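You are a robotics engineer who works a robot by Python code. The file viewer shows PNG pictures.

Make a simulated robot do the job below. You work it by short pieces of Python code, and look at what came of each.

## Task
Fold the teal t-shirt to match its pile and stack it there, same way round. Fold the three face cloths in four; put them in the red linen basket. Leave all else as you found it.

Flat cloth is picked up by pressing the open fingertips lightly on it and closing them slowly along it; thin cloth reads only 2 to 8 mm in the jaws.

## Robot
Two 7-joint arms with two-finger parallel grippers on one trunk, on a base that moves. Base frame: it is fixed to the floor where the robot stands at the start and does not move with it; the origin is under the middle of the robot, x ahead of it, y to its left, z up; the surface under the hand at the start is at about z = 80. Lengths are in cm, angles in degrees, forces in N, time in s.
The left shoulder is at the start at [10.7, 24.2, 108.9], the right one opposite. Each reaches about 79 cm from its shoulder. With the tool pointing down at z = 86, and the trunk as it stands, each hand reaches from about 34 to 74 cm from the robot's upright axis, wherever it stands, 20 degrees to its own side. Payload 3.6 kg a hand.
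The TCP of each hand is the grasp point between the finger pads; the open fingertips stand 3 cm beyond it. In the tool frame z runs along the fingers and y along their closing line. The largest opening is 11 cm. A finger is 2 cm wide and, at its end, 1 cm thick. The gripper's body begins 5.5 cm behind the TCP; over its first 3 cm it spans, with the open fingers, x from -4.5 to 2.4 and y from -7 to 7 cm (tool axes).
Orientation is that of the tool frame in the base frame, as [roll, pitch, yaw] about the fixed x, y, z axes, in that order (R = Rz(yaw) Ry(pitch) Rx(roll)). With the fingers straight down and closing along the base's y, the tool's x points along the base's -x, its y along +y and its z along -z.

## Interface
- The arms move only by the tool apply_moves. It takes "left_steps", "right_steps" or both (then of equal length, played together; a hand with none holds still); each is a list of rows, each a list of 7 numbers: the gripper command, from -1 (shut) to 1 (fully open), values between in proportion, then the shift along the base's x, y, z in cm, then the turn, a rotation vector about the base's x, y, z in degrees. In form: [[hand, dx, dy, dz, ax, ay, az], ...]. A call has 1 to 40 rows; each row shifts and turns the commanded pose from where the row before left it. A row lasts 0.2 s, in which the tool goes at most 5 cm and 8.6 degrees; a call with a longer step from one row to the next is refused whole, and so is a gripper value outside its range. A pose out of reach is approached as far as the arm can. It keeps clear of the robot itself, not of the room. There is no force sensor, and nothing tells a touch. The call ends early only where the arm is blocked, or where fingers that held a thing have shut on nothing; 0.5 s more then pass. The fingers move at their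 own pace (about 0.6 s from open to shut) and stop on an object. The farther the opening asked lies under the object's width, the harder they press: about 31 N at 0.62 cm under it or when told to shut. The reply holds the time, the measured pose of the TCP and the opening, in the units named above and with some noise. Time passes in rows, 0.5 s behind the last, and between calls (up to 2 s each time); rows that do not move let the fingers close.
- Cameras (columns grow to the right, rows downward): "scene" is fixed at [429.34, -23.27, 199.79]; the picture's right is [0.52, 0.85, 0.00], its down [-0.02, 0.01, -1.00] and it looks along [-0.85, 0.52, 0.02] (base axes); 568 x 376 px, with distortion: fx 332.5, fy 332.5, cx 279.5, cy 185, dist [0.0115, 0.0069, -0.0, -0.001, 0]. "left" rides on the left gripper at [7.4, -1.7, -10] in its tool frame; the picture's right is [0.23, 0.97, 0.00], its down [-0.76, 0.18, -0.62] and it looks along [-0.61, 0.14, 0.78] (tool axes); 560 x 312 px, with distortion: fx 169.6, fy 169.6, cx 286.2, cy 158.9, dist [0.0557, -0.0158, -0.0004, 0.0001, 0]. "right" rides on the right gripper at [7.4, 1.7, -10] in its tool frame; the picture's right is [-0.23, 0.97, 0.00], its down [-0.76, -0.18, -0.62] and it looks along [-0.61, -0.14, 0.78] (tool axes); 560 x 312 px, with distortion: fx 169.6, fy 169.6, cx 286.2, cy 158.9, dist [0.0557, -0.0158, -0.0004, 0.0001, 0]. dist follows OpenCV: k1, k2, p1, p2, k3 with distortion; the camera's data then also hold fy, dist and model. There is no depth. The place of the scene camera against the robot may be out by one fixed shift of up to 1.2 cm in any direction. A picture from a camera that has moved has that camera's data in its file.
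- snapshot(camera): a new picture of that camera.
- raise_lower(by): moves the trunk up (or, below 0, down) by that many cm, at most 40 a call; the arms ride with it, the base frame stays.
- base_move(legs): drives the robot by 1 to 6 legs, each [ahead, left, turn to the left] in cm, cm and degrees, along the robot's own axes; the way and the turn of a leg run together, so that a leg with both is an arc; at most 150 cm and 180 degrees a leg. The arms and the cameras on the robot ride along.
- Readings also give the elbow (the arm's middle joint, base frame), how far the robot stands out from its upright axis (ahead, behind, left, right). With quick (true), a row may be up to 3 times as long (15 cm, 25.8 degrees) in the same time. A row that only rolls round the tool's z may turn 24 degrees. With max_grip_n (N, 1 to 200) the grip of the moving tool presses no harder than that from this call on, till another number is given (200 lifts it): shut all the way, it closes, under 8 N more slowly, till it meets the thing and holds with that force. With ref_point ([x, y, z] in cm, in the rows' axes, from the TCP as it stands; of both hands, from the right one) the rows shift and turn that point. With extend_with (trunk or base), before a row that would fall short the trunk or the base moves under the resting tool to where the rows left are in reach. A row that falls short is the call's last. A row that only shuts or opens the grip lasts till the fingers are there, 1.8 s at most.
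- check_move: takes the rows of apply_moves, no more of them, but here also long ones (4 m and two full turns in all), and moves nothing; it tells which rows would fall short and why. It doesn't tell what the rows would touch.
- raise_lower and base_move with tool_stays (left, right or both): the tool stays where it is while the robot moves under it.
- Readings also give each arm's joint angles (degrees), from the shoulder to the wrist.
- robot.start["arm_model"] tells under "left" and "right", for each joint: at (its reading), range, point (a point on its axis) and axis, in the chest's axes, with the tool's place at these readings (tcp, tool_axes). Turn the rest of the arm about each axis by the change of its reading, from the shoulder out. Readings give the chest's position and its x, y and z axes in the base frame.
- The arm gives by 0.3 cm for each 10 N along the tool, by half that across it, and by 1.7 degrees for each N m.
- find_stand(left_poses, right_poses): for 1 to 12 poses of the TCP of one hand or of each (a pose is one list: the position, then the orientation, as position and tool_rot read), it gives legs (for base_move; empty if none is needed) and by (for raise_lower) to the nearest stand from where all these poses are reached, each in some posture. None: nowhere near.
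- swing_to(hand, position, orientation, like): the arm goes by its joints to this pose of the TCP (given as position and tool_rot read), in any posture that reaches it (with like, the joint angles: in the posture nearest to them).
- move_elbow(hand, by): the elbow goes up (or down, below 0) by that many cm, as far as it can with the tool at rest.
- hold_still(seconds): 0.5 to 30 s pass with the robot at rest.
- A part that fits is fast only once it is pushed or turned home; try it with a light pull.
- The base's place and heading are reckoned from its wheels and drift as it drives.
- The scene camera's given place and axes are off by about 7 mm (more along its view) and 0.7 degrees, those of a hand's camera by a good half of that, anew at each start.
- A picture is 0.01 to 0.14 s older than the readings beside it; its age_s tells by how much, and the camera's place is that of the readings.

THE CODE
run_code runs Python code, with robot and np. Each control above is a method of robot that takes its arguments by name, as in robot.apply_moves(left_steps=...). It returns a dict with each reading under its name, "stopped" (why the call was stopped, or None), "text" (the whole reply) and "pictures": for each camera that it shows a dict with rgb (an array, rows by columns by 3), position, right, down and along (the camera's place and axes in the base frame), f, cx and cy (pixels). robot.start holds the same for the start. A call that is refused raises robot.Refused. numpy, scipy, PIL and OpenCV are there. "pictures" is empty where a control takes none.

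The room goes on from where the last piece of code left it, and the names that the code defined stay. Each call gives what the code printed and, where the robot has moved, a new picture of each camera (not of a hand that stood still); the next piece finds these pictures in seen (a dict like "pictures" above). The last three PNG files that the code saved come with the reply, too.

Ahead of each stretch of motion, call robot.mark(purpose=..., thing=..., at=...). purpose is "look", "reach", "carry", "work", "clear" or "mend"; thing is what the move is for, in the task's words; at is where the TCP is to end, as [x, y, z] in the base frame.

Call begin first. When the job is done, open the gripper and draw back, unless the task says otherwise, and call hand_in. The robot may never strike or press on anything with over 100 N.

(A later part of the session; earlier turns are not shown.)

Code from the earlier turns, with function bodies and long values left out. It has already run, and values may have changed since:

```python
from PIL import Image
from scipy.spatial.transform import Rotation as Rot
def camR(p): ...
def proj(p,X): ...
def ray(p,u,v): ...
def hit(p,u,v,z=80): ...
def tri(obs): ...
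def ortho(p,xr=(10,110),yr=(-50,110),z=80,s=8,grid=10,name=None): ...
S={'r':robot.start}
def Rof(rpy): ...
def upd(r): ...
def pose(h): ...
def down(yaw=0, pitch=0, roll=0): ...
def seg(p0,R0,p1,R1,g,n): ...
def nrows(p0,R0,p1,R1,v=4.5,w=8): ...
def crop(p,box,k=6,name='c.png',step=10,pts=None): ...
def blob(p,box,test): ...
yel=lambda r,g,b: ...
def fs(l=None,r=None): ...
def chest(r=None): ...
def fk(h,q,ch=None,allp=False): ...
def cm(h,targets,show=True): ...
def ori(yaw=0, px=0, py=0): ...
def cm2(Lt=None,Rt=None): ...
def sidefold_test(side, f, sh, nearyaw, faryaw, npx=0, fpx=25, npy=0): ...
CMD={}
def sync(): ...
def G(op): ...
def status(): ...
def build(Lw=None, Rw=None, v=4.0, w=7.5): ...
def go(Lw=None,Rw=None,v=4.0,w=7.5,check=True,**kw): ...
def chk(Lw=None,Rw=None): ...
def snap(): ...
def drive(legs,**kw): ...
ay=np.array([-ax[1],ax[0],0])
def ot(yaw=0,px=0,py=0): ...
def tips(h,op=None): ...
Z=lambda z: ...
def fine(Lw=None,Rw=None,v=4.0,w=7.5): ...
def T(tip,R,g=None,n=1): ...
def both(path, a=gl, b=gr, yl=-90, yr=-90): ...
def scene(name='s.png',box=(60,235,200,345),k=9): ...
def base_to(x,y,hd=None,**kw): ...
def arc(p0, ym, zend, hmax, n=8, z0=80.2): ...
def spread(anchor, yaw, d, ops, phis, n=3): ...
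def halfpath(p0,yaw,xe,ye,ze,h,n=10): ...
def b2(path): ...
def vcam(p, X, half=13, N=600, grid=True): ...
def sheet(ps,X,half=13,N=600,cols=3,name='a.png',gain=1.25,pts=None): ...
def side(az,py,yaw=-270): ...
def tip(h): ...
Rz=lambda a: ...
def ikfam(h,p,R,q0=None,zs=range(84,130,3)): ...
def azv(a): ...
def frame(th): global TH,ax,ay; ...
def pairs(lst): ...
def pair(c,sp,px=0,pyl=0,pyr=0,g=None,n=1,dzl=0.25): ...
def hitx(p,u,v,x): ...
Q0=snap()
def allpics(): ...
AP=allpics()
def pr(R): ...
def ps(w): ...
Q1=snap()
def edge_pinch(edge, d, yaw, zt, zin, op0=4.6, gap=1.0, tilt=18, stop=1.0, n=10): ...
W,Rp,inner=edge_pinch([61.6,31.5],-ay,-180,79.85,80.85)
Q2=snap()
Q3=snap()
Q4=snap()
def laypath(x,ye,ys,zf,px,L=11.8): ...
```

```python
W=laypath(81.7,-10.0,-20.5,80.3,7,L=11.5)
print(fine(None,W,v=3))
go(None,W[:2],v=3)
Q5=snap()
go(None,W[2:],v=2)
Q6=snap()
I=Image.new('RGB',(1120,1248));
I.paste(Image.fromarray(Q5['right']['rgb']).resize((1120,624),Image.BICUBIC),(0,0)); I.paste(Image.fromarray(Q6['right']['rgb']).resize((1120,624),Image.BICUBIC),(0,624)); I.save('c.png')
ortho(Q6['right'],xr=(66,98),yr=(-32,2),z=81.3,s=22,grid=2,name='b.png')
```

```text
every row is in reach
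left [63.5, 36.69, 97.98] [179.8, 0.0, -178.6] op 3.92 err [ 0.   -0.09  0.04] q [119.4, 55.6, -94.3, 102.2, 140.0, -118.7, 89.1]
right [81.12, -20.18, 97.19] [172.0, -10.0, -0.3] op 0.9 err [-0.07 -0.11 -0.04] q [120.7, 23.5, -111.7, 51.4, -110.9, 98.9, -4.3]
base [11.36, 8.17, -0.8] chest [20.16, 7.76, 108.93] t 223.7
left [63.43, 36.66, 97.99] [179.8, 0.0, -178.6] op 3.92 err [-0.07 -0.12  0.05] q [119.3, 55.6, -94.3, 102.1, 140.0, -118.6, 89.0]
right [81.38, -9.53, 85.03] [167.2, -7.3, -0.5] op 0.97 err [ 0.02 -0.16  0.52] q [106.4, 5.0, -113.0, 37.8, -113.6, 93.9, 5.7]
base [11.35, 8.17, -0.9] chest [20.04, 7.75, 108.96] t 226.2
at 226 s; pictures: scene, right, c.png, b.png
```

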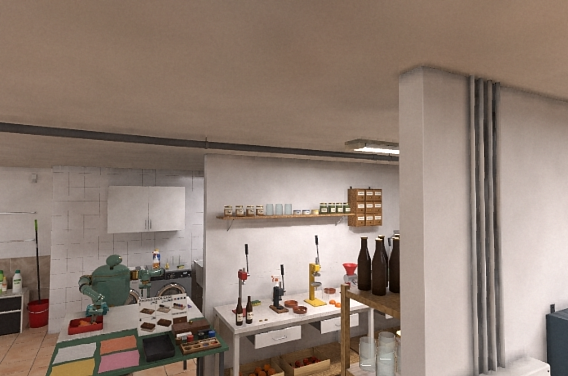

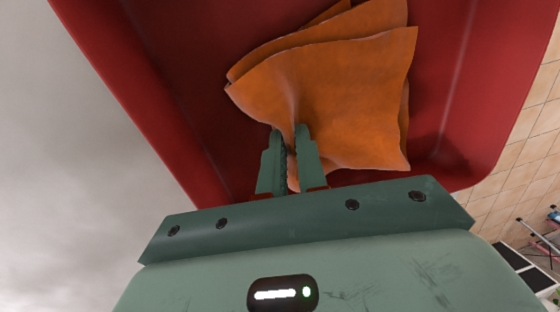

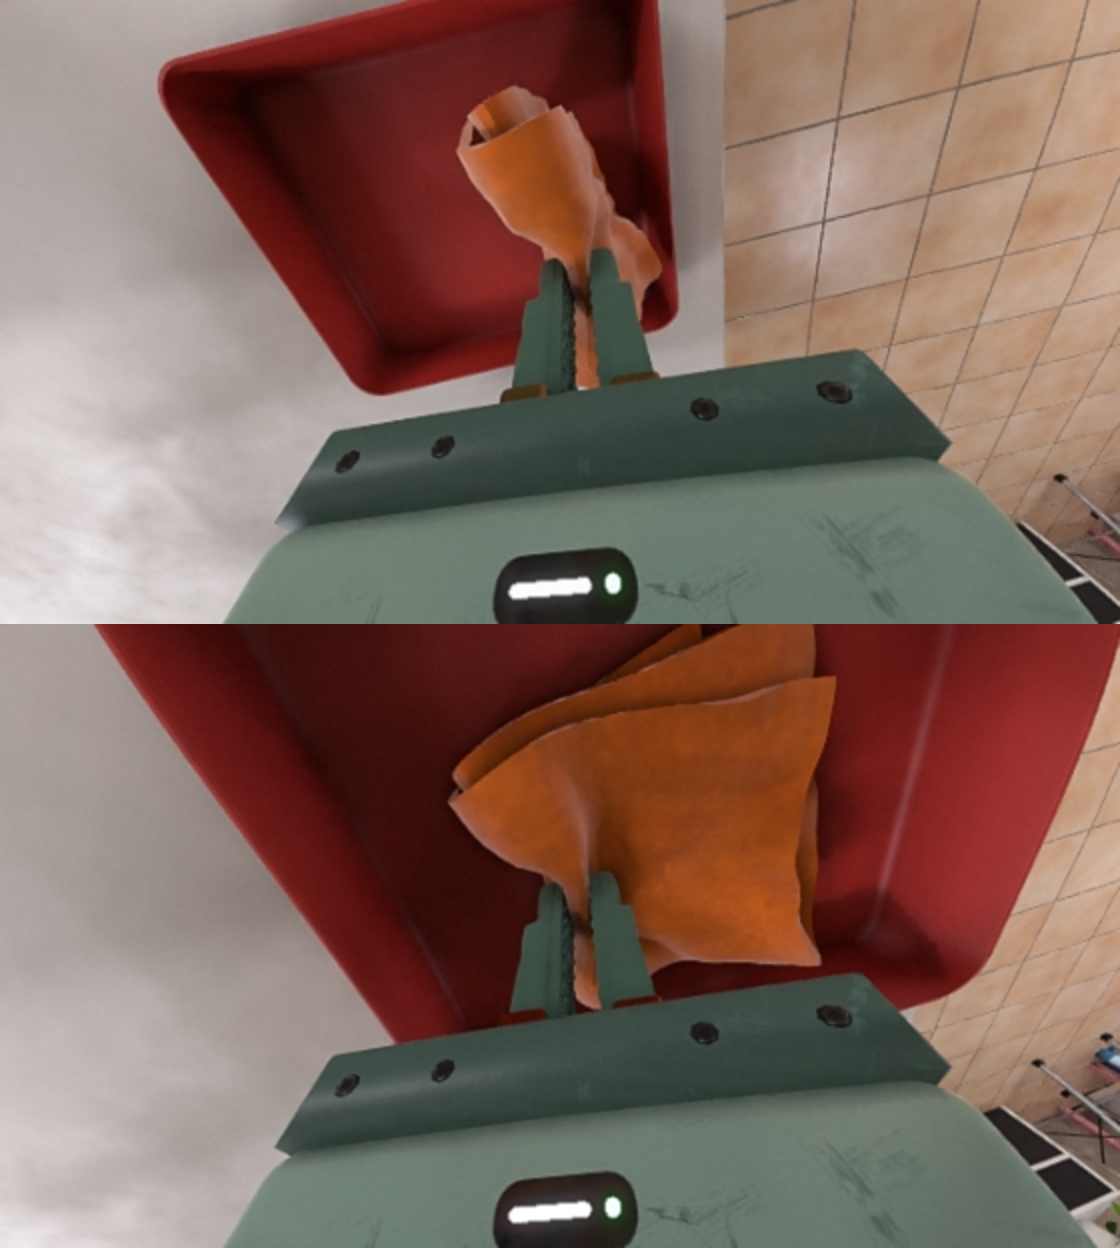

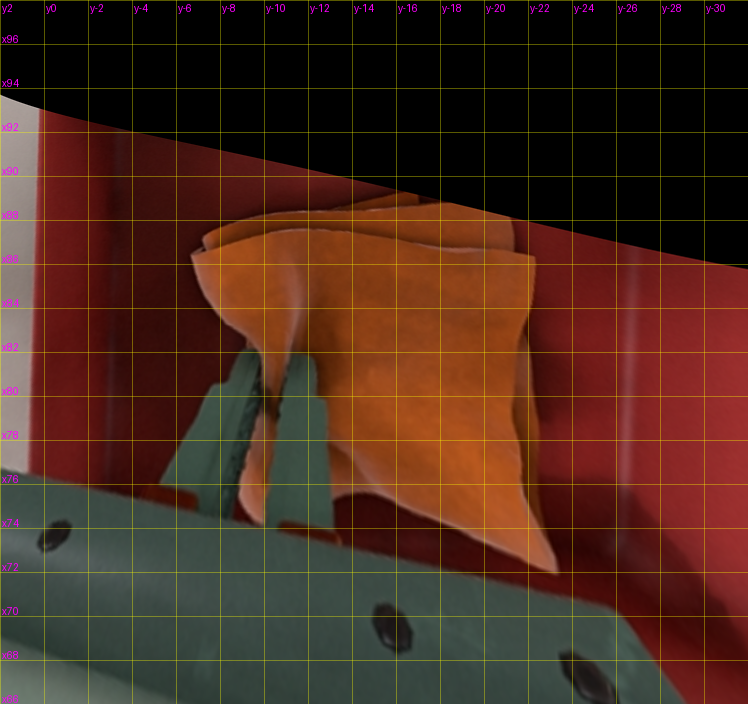

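```python
robot.mark(purpose='clear',thing='folded orange face cloth',at=[76,-8,99])
t0=tip('right'); R=CMD['right'][1]
W=[T(t0+Z(0.6)+ay*(op-0.9)/2,R,G(op),1) for op in(1.2,2.0,2.8,3.4)]
W+=[T(t0+Z(3.2)+ay*1.6,R,G(3.4),2),T([80,-9,90],ot(-180,10,-8),G(3.4)),T([77,-10,96],ot(-180,10,0),G(3.4))]
go(None,W,v=3)
Q7=snap()
V=sheet([Q7['right'],Q7['left']],[82,-15,82],half=14,N=800,cols=2)
ortho(Q7['right'],xr=(66,98),yr=(-32,2),z=81.8,s=22,grid=2,name='b.png')
```

```text
left [63.51, 36.67, 97.94] [179.8, 0.0, -178.6] op 3.92 err [ 0.01 -0.11  0.  ] q [119.4, 55.6, -94.3, 102.2, 140.0, -118.7, 89.0]
right [76.49, -10.02, 99.0] [179.9, -10.2, -2.1] op 3.38 err [ 0.01 -0.04  0.05] q [123.1, 24.5, -105.3, 69.7, -108.9, 98.5, 14.6]
base [11.35, 8.17, -0.8] chest [20.17, 7.75, 108.92] t 228.8
at 229 s; pictures: scene, right, a.png, b.png
```

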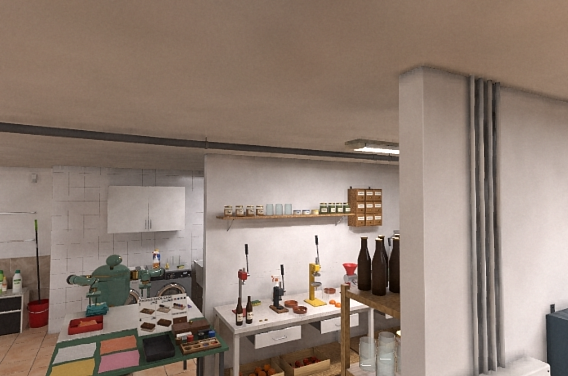

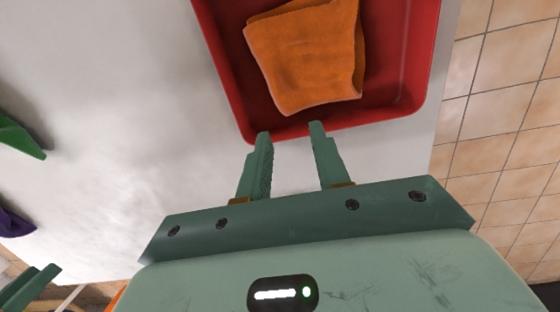

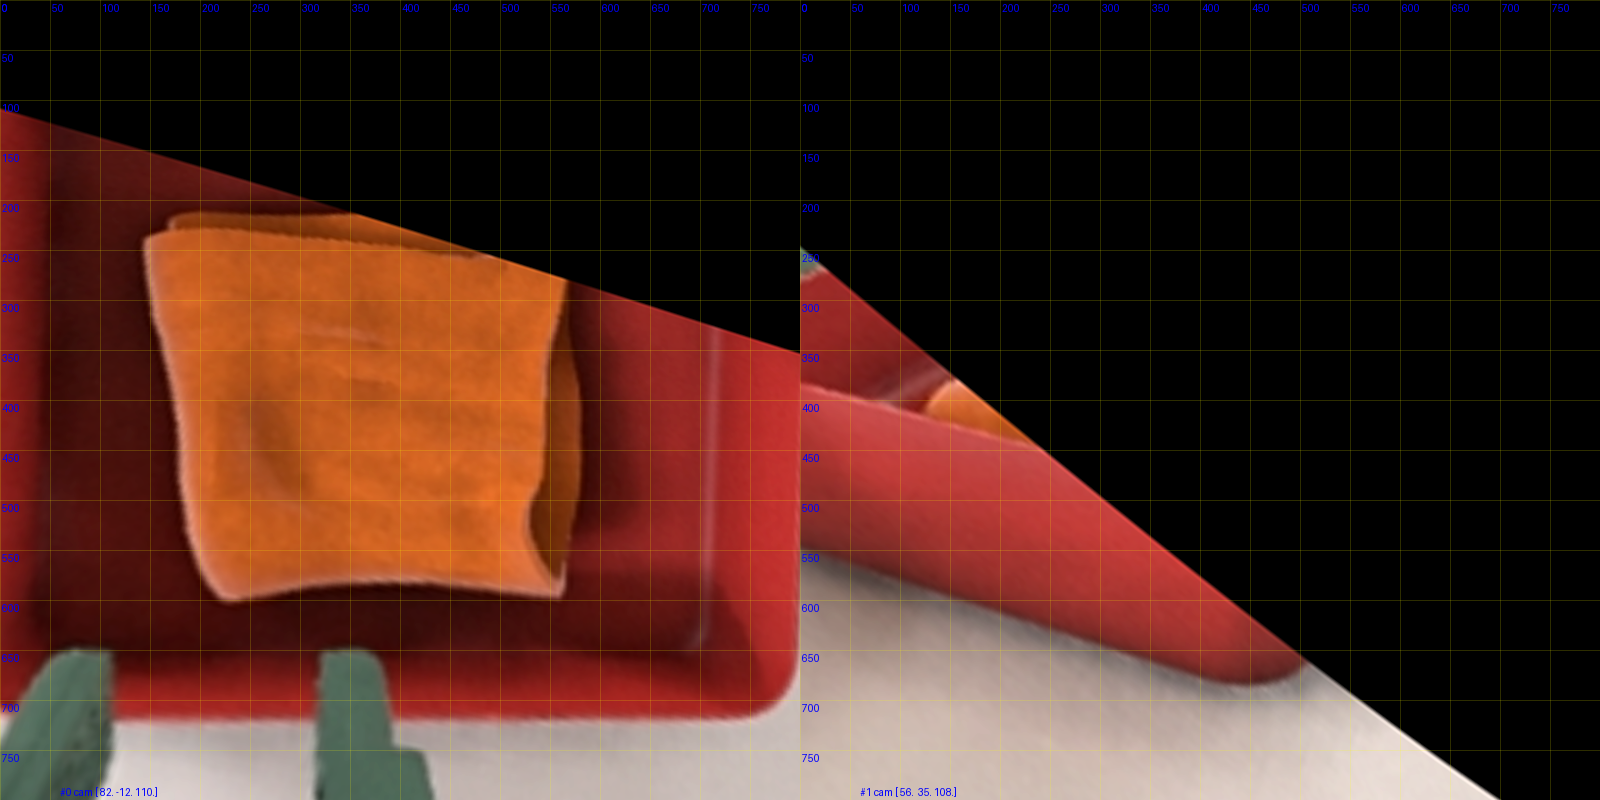

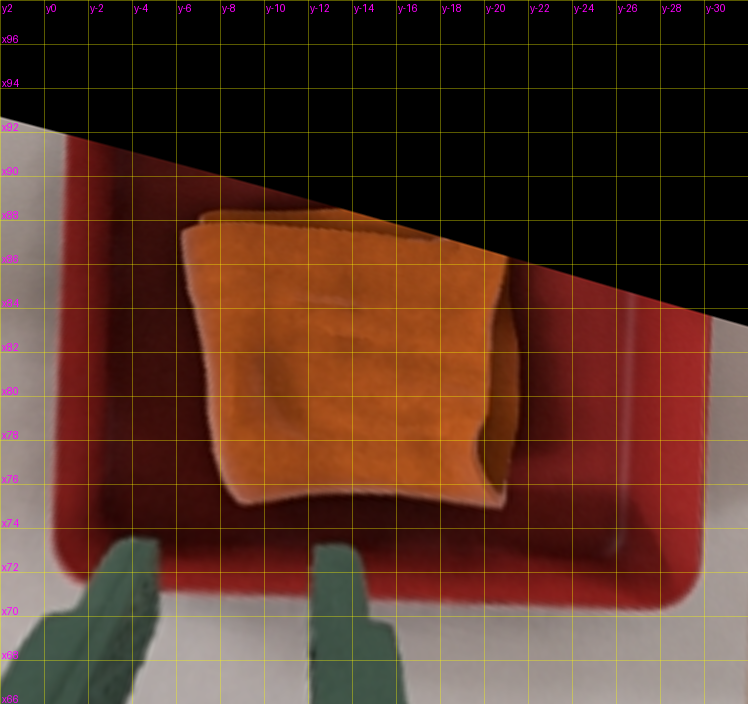

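```python
p=dict(Q6['right']); p['rgb']=np.clip((Q6['right']['rgb']/255.)**0.7*290,0,255).astype(np.uint8)
crop(p,(210,0,440,190),k=5,name='c.png',step=50)
scene('s.png',(60,300,115,345),18)
V=sheet([Q0['left'],Q1['left'],Q4['left'],Q0['right'],AP['L1'],Q7['right']],[72,71,82],half=14,gain=1.6)
```

```text
at 229 s; pictures: c.png, s.png, a.png
```

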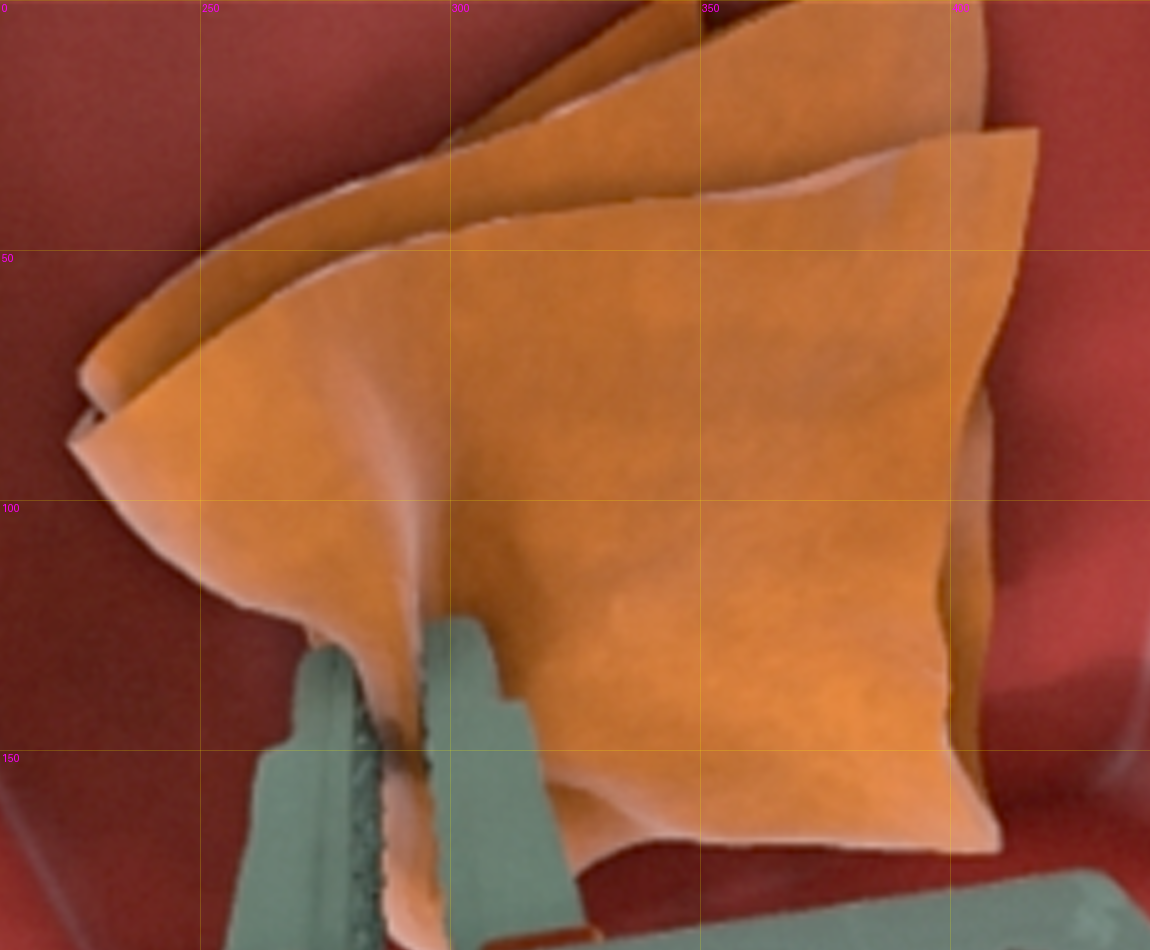

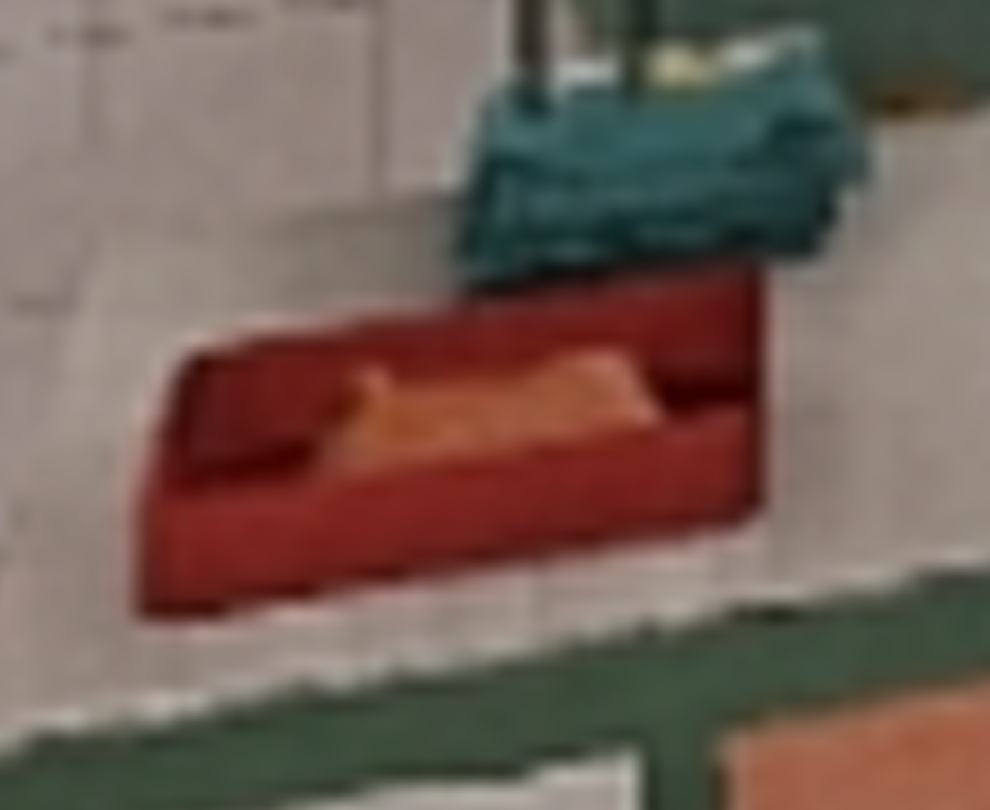

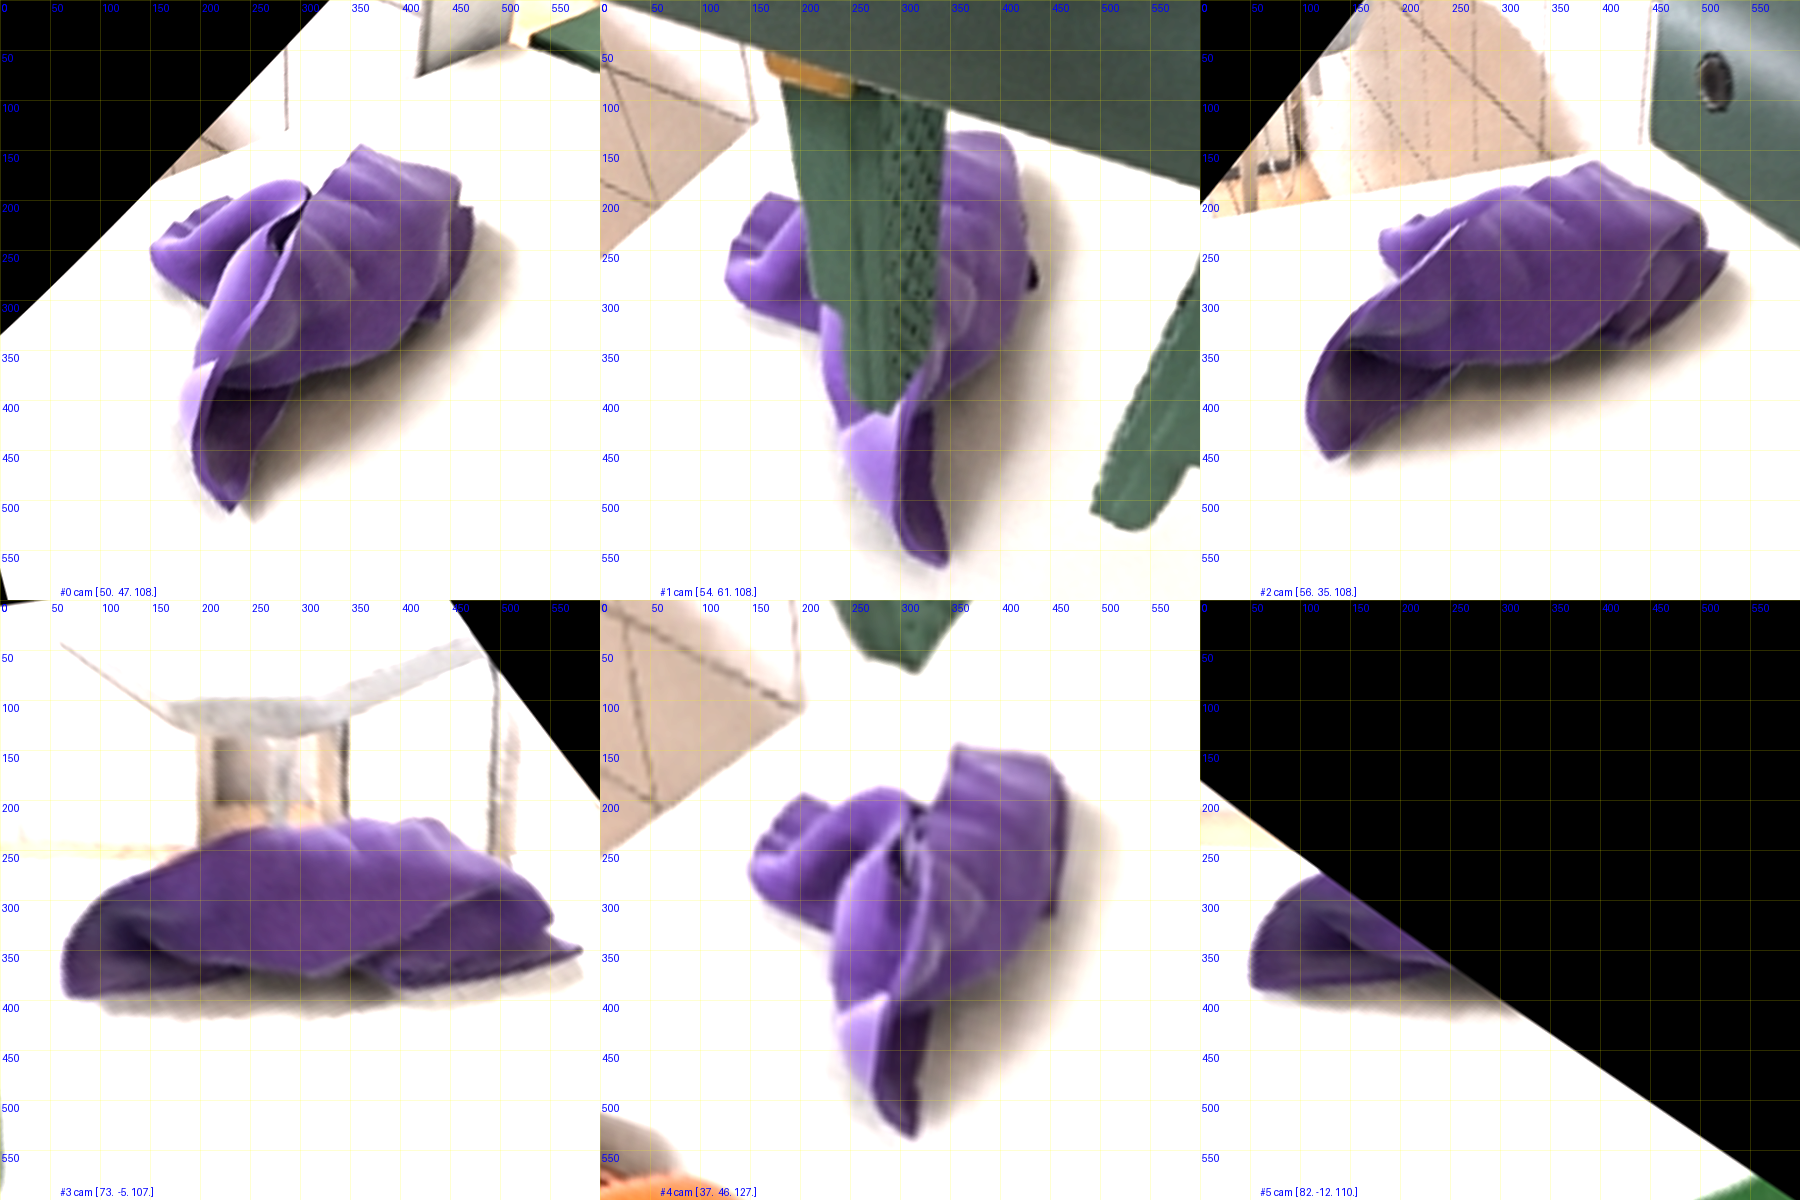

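```python
W=[T([87,-15,93],ot(-180,16,0),G(3.4))]
print(fine(None,W))
robot.mark(purpose='look',thing='orange face cloth in the basket',at=[float(a) for a in W[-1][0]])
go(None,W,v=3)
Q8=snap()
V=sheet([Q8['right']],[82,-15,82],half=12,N=1000,cols=1,gain=1.6)
p=dict(Q8['right']); p['rgb']=np.clip((Q8['right']['rgb']/255.)**0.7*290,0,255).astype(np.uint8)
ortho(p,xr=(70,96),yr=(-28,-2),z=81.3,s=34,grid=2,name='b.png')
```

```text
every row is in reach
left [63.52, 36.66, 97.96] [179.8, 0.0, -178.6] op 3.92 err [ 0.02 -0.12  0.02] q [119.4, 55.6, -94.3, 102.2, 140.0, -118.7, 89.1]
right [86.16, -15.04, 95.9] [-179.9, -16.0, -1.9] op 3.38 err [-0.01 -0.07  0.02] q [113.6, 11.9, -104.6, 30.2, -106.6, 91.0, -7.8]
base [11.36, 8.17, -0.8] chest [20.17, 7.75, 108.93] t 230.0
at 230 s; pictures: scene, right, a.png, b.png
```

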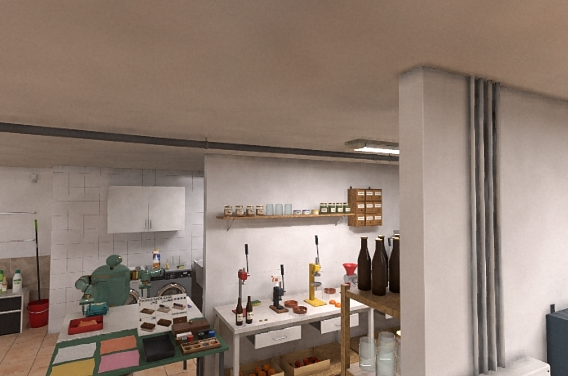

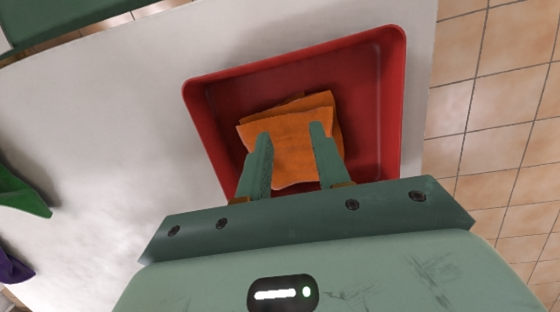

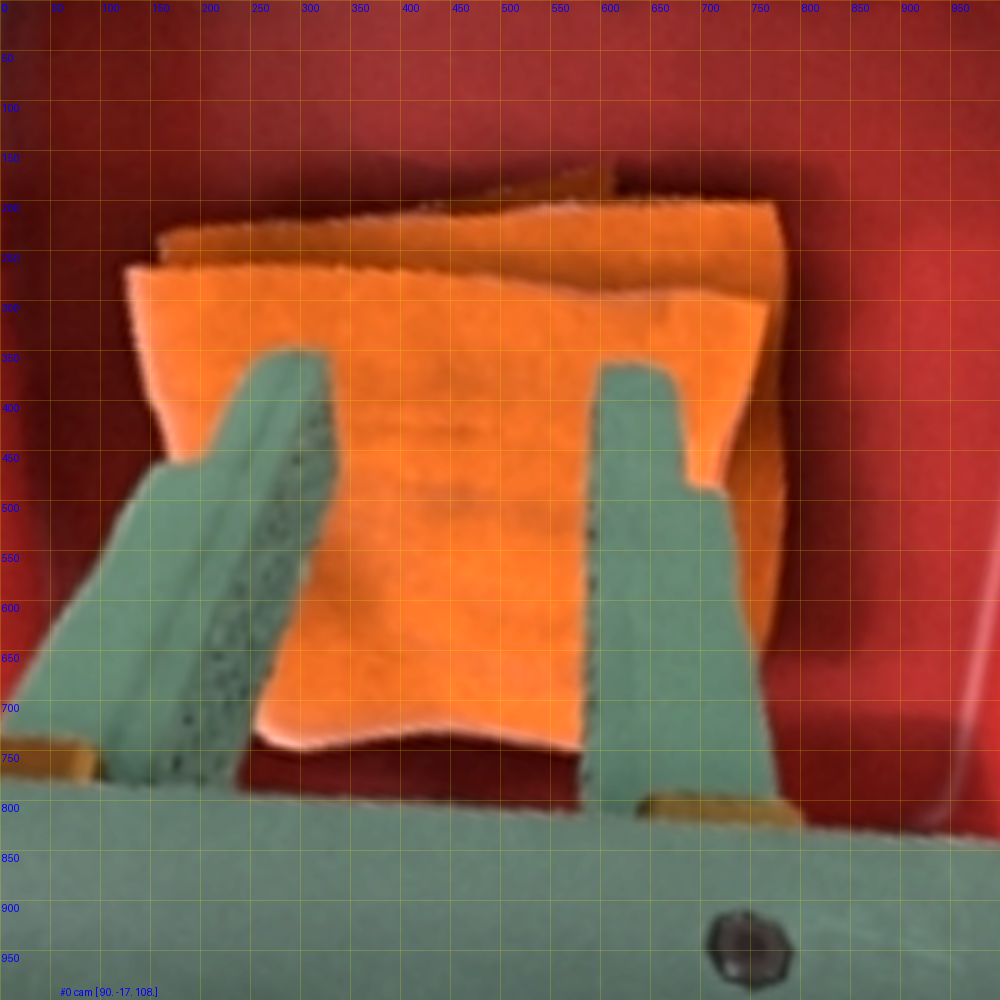

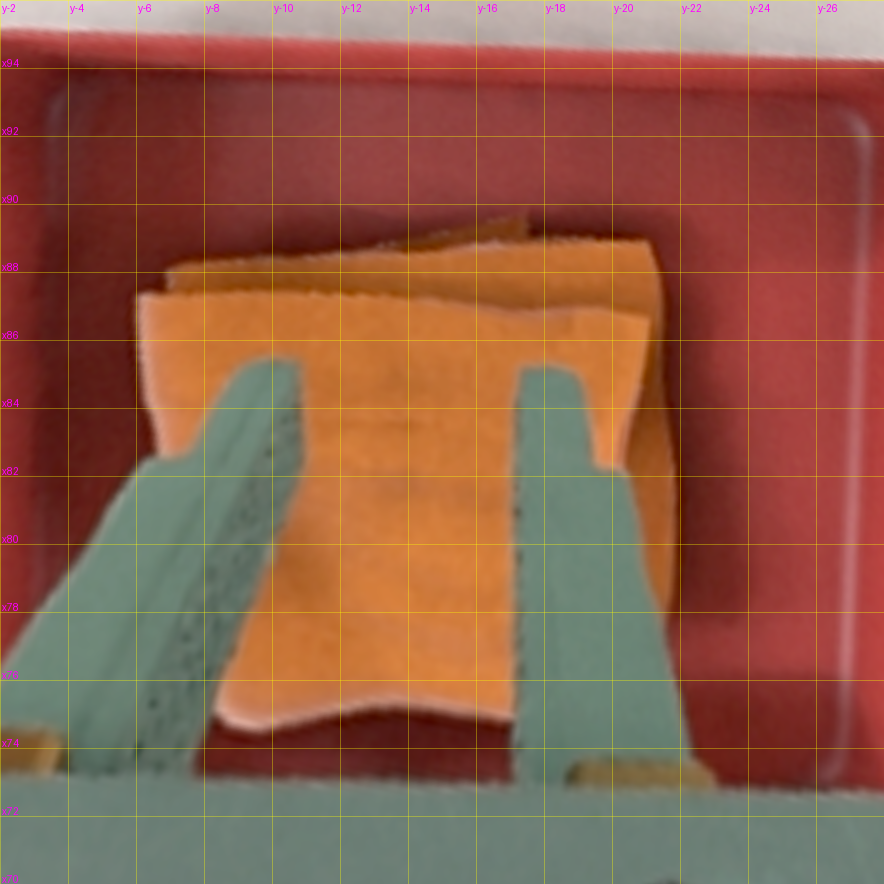

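```python
def edge_pinch(edge,d,yaw,zt,zin,op0=4.6,gap=1.0,tilt=18,stop=1.0,n=10,px=0):
    d=np.array([d[0],d[1],0.]); R=Rot.from_rotvec(np.cross(d,[0,0,1.])*np.radians(tilt))*ot(yaw,px)
    c,s=np.cos(np.radians(tilt)),np.sin(np.radians(tilt))
    inner=np.array([edge[0],edge[1],0.])+d*(op0*c-gap); out=[]
    for op in np.linspace(op0,0,n+1):
        o=max(op,stop); zi=max(zin,zt+s*1.0+o*s)
        out.append(T(inner+Z(zi)-(d*c+Z(s))*o/2,R,G(op),1))
    return out,R,inner
W,Rp,inner=edge_pinch([81.8,-21.6],ay,-180,81.3,81.9,op0=4.6,gap=1.0,tilt=12,stop=0.5,px=7)
pre=(W[0][0]+Z(4),W[0][1],W[0][2],1)
print(inner,Rp.apply([0,0,1]),fine(None,[pre]+W))
robot.mark(purpose='mend',thing='upper half of the orange face cloth',at=[float(a) for a in W[-1][0]])
go(None,[pre,(W[0][0],W[0][1],W[0][2],3)],v=3)
Q9=snap()
p=dict(Q9['right']); p['rgb']=np.clip((Q9['right']['rgb']/255.)**0.7*290,0,255).astype(np.uint8)
Image.fromarray(p['rgb']).resize((1400,780),Image.BICUBIC).save('c.png')
```

```text
[ 81.92 -18.1    0.  ] [ 0.13  0.2  -0.97] every row is in reach
left [63.5, 36.64, 97.98] [179.8, 0.0, -178.6] op 3.92 err [ 0.   -0.14  0.04] q [119.4, 55.6, -94.3, 102.2, 140.0, -118.7, 89.0]
right [81.49, -21.06, 84.91] [-168.1, -7.0, -3.4] op 4.61 err [ 0.03 -0.1   0.01] q [102.5, 27.8, -99.0, 42.5, -98.9, 85.7, -10.7]
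base [11.36, 8.17, -0.8] chest [20.15, 7.72, 108.93] t 231.9
at 232 s; pictures: scene, right, c.png
```

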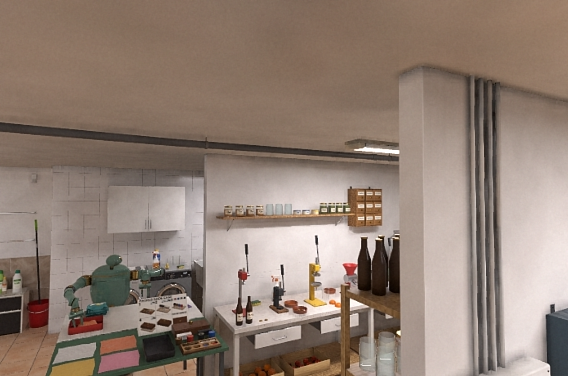

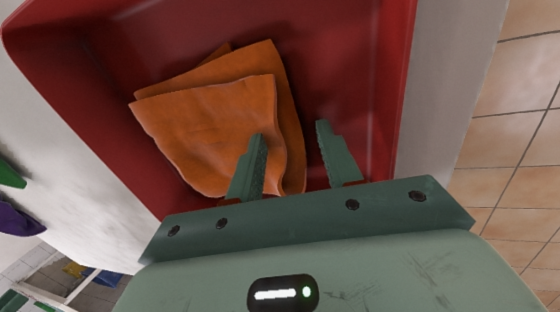

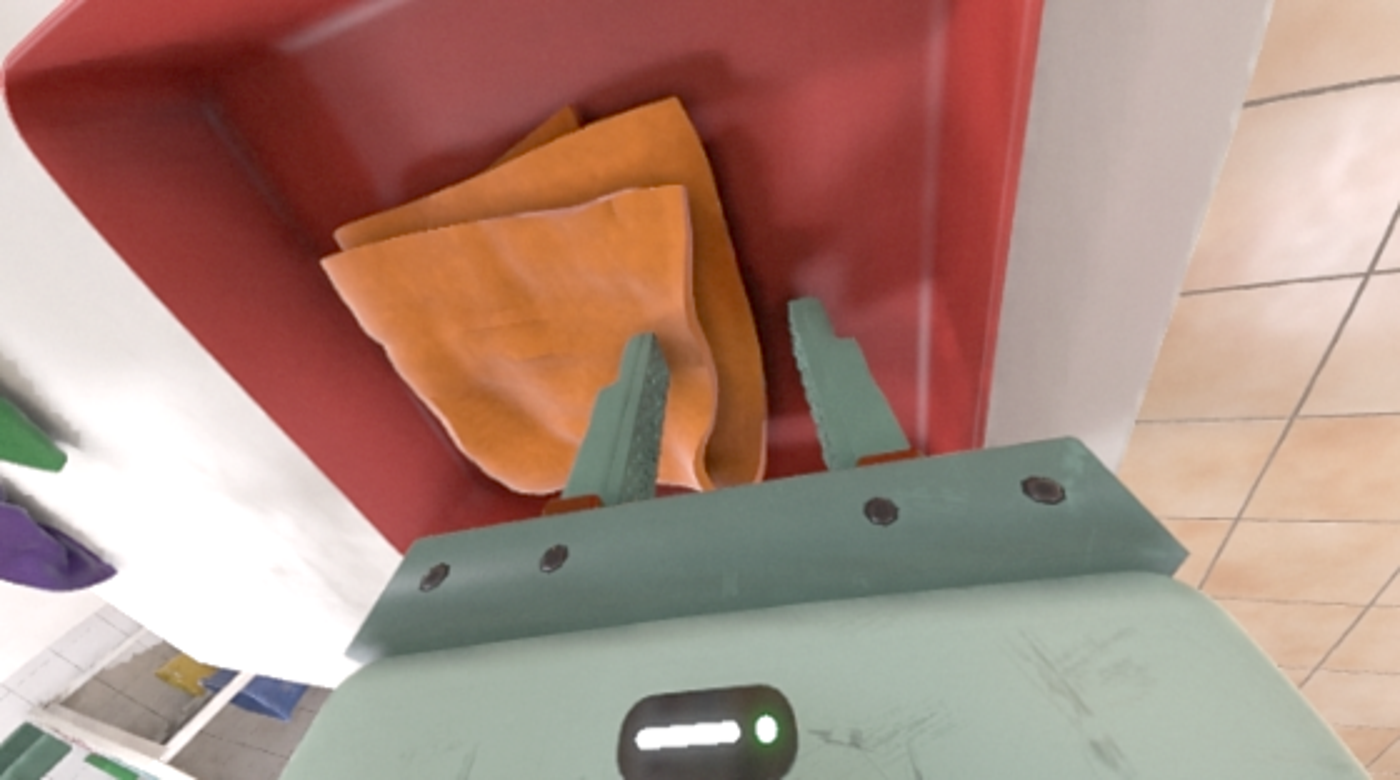

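```python
q=Q9['right']
for n,a,b in[('third',(676,98),(775,203)),('lower',(570,106),(612,165)),('top',(686,186),(768,303)),('fold top',(321,260),(127,268))]:
    print(n,tri([(q,a[0]/2.5-0.3,a[1]/2.5-0.3),(V[0],*b)]))
for z in(80.8,81.3,81.8,82.3): print(z,hit(q,745/2.5,305/2.5,z).round(1),hit(q,765/2.5,400/2.5,z).round(1),hit(Q7['right'],365,45,z).round(1),hit(V[0],785,500,z).round(1))
print(np.round(tips('right'),2))
```

```text
third (array([ 88.74, -21.05,  81.23]), [0.16, 0.16])
lower (array([ 89.51, -17.42,  80.38]), [0.16, 0.16])
top (array([ 86.66, -20.95,  82.14]), [0.13, 0.13])
fold top (array([87.39, -6.59, 82.56]), [0.09, 0.09])
80.8 [ 82.3 -21.5  80.8] [ 78.2 -21.4  80.8] [ 81.5 -22.   80.8] [ 81.8 -21.9  80.8]
81.3 [ 82.5 -21.6  81.3] [ 78.5 -21.5  81.3] [ 81.5 -21.8  81.3] [ 81.9 -21.9  81.3]
81.8 [ 82.6 -21.7  81.8] [ 78.8 -21.6  81.8] [ 81.5 -21.7  81.8] [ 82.1 -21.8  81.8]
82.3 [ 82.8 -21.9  82.3] [ 79.1 -21.8  82.3] [ 81.5 -21.5  82.3] [ 82.3 -21.7  82.3]
[[ 80.97 -18.15  82.35]
 [ 82.95 -18.27  82.59]
 [ 80.82 -22.66  81.4 ]
 [ 82.8  -22.78  81.65]]
at 232 s; pictures: none, as the robot has not moved
```

```python
W,Rp,inner=edge_pinch([81.8,-21.6],ay,-180,80.25,81.25,op0=4.6,gap=1.0,tilt=12,stop=0.5,px=7)
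go(None,[(W[0][0],W[0][1],W[0][2],2)]+W[1:]+[(W[-1][0],W[-1][1],-1,1)])
t0=tip('right'); print(t0)
if 0.25<S['r']['right_opening']<0.8:
    go(None,[T(t0+np.array([0.2,1.5,3.2]),Rp,-1)],v=1.5)
Q10=snap()
p=dict(Q10['right']); p['rgb']=np.clip((Q10['right']['rgb']/255.)**0.7*290,0,255).astype(np.uint8)
Image.fromarray(p['rgb']).resize((1400,780),Image.BICUBIC).save('c.png')
```

```text
left [63.48, 36.67, 97.97] [179.8, 0.0, -178.6] op 3.92 err [-0.02 -0.11  0.03] q [119.4, 55.6, -94.3, 102.2, 140.0, -118.7, 89.0]
right [81.54, -19.11, 84.4] [-167.6, -7.0, -3.6] op 0.5 err [ 0.01 -0.16  0.29] q [101.9, 26.5, -98.6, 43.4, -99.0, 84.4, -7.9]
base [11.36, 8.17, -0.8] chest [20.13, 7.75, 108.93] t 235.1
[ 81.91 -18.35  81.2 ]
left [63.51, 36.66, 97.97] [179.8, 0.0, -178.6] op 3.92 err [ 0.01 -0.12  0.03] q [119.4, 55.6, -94.3, 102.2, 140.1, -118.7, 89.1]
right [81.73, -17.56, 87.35] [-167.7, -6.9, -3.6] op 0.5 err [ 0.   -0.11  0.04] q [105.1, 25.3, -99.1, 44.5, -99.6, 87.4, -6.4]
base [11.36, 8.17, -0.8] chest [20.16, 7.74, 108.93] t 236.1
at 236 s; pictures: scene, right, c.png
```

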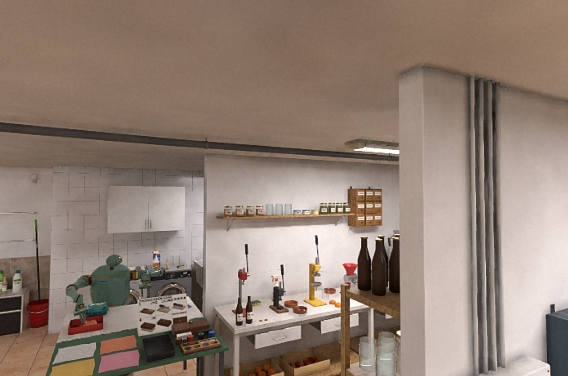

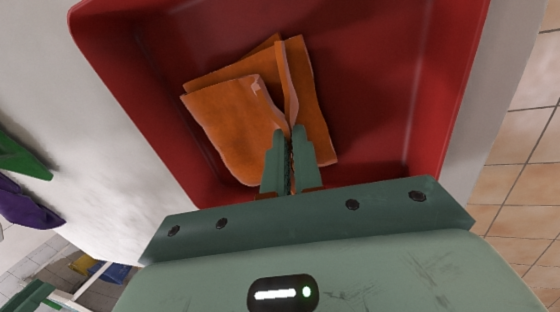

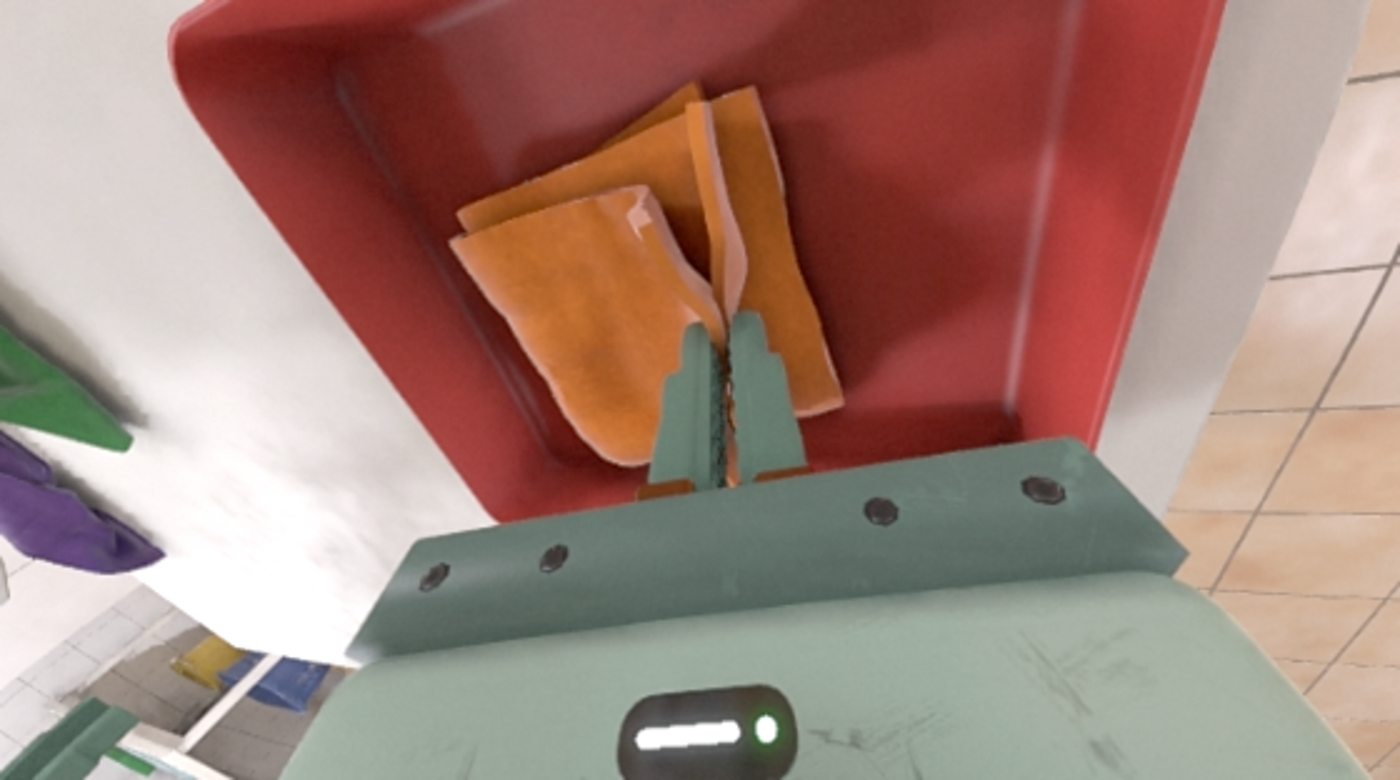

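```python
q=Q10['right']
for a in[(697,83),(755,88),(790,230),(843,403),(450,241),(458,214),(625,465)]: print(a,hit(q,a[0]/2.5-.3,a[1]/2.5-.3,80.9).round(1))
ortho(p,xr=(70,96),yr=(-28,-2),z=80.9,s=34,grid=2,name='b.png')
V=sheet([Q10['right']],[84,-16,83],half=7,N=1000,cols=1,gain=1.6)
```

```text
(697, 83) [ 89.3 -17.4  80.9]
(755, 88) [ 88.7 -19.2  80.9]
(790, 230) [ 84.3 -19.6  80.9]
(843, 403) [ 76.5 -20.6  80.9]
(450, 241) [87.  -4.7 80.9]
(458, 214) [87.9 -5.9 80.9]
(625, 465) [73.4 -7.9 80.9]
at 236 s; pictures: b.png, a.png
```

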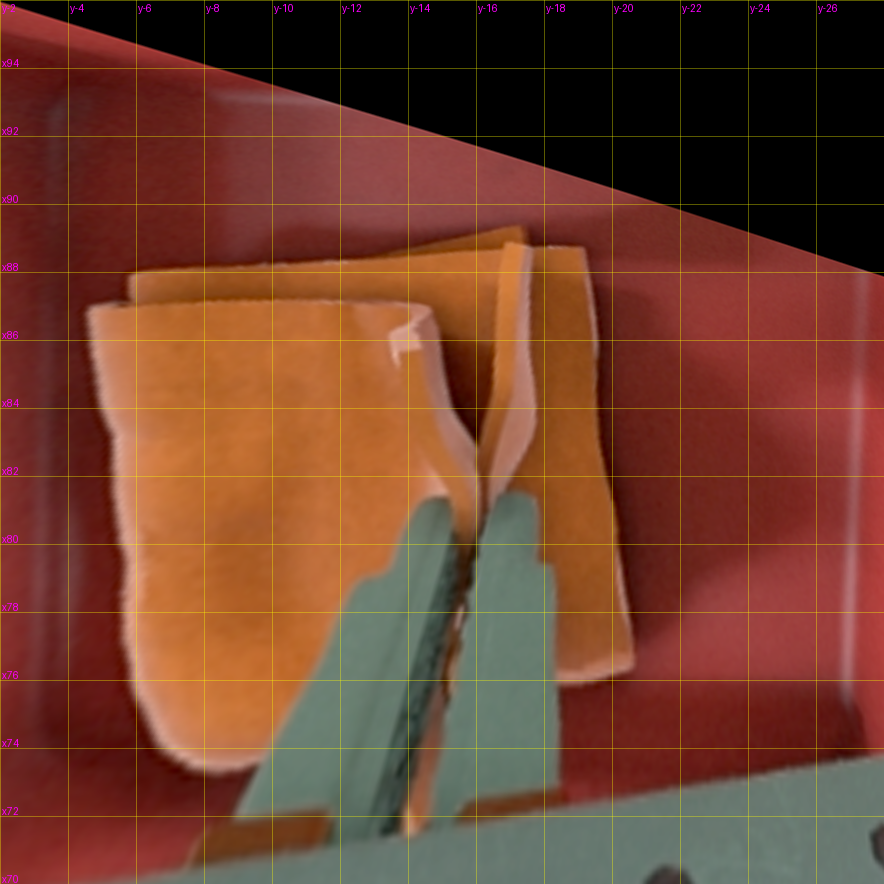

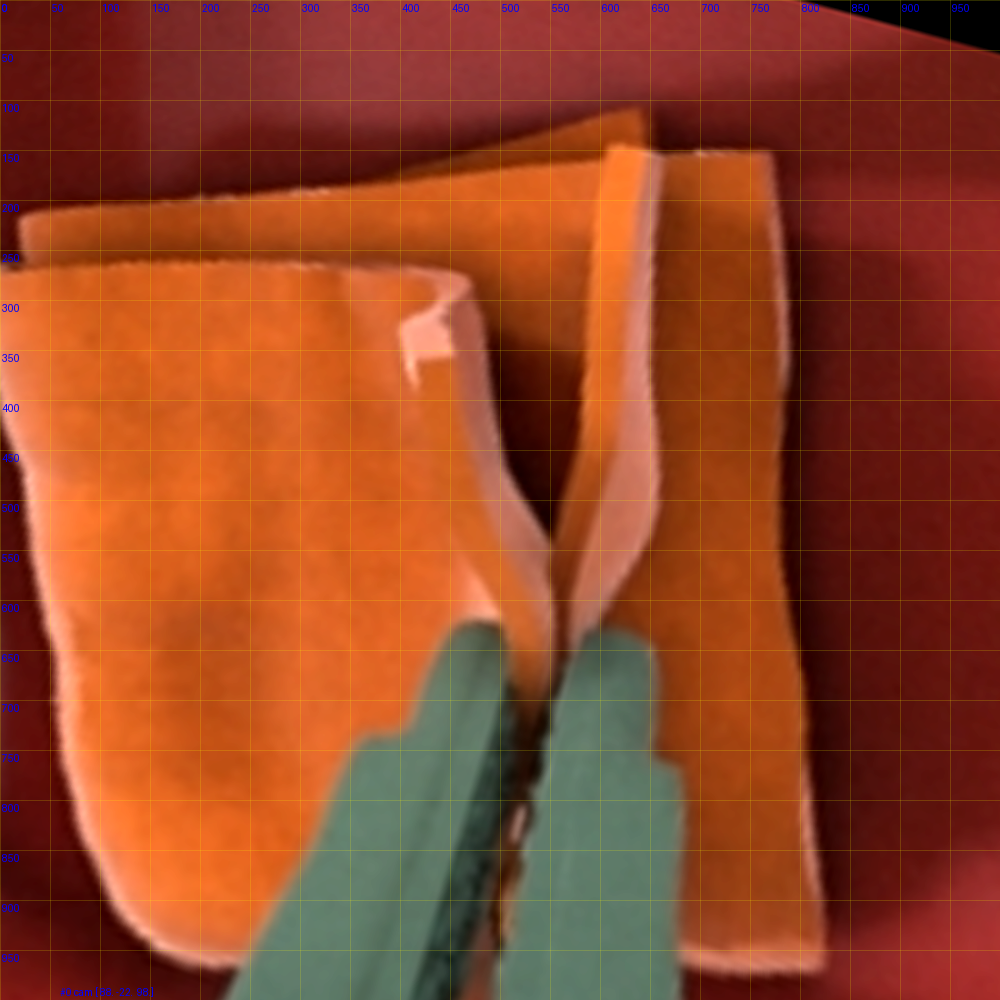

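```python
R1_=ot(-180,7,17)
go(None,[T([82.3,-12.5,87.8],R1_,-1),T([82.4,-14.6,84.6],R1_),T([82.4,-16.6,82.0],R1_)],v=1.8)
robot.mark(purpose='clear',thing='orange face cloth',at=[80,-17,96])
W=[]
for op,py in[(0.9,17),(1.8,15),(2.8,12),(3.8,9)]:
    R=ot(-180,7,py); c,s=np.cos(np.radians(py)),np.sin(np.radians(py))
    W.append(T(np.array([82.4,-16.35,82.2+0.05*op])-(ay*c+Z(s))*op/2,R,G(op),1))
W+=[T([82.4,-19.3,83.6],ot(-180,7,9),G(3.8),2),T([82,-19.5,88],ot(-180,9,5),G(3.8)),T([80,-17,94],ot(-180,18,0),G(3.8))]
go(None,W,v=3)
Q11=snap()
p=dict(Q11['right']); p['rgb']=np.clip((Q11['right']['rgb']/255.)**0.7*290,0,255).astype(np.uint8)
ortho(p,xr=(70,96),yr=(-28,-2),z=81.6,s=34,grid=2,name='b.png')
scene('s.png',(60,300,115,345),14)
```

```text
left [63.49, 36.66, 97.97] [179.8, 0.0, -178.6] op 3.92 err [-0.01 -0.12  0.03] q [119.4, 55.6, -94.3, 102.2, 140.0, -118.7, 89.0]
right [82.04, -17.56, 84.91] [-162.8, -6.4, -4.2] op 0.5 err [ 0.04 -0.1   0.06] q [100.9, 24.5, -96.0, 39.3, -96.0, 85.4, -10.9]
base [11.36, 8.17, -0.8] chest [20.15, 7.74, 108.93] t 238.2
left [63.52, 36.65, 97.94] [179.8, -0.1, -178.6] op 3.92 err [ 0.02 -0.13  0.  ] q [119.4, 55.6, -94.3, 102.1, 140.0, -118.7, 89.0]
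right [79.1, -17.15, 96.87] [180.0, -18.1, -2.0] op 3.78 err [ 0.03 -0.18  0.02] q [119.7, 33.8, -104.3, 72.7, -113.7, 88.5, 14.1]
base [11.36, 8.17, -0.8] chest [20.17, 7.73, 108.92] t 240.8
at 241 s; pictures: scene, right, b.png, s.png
```

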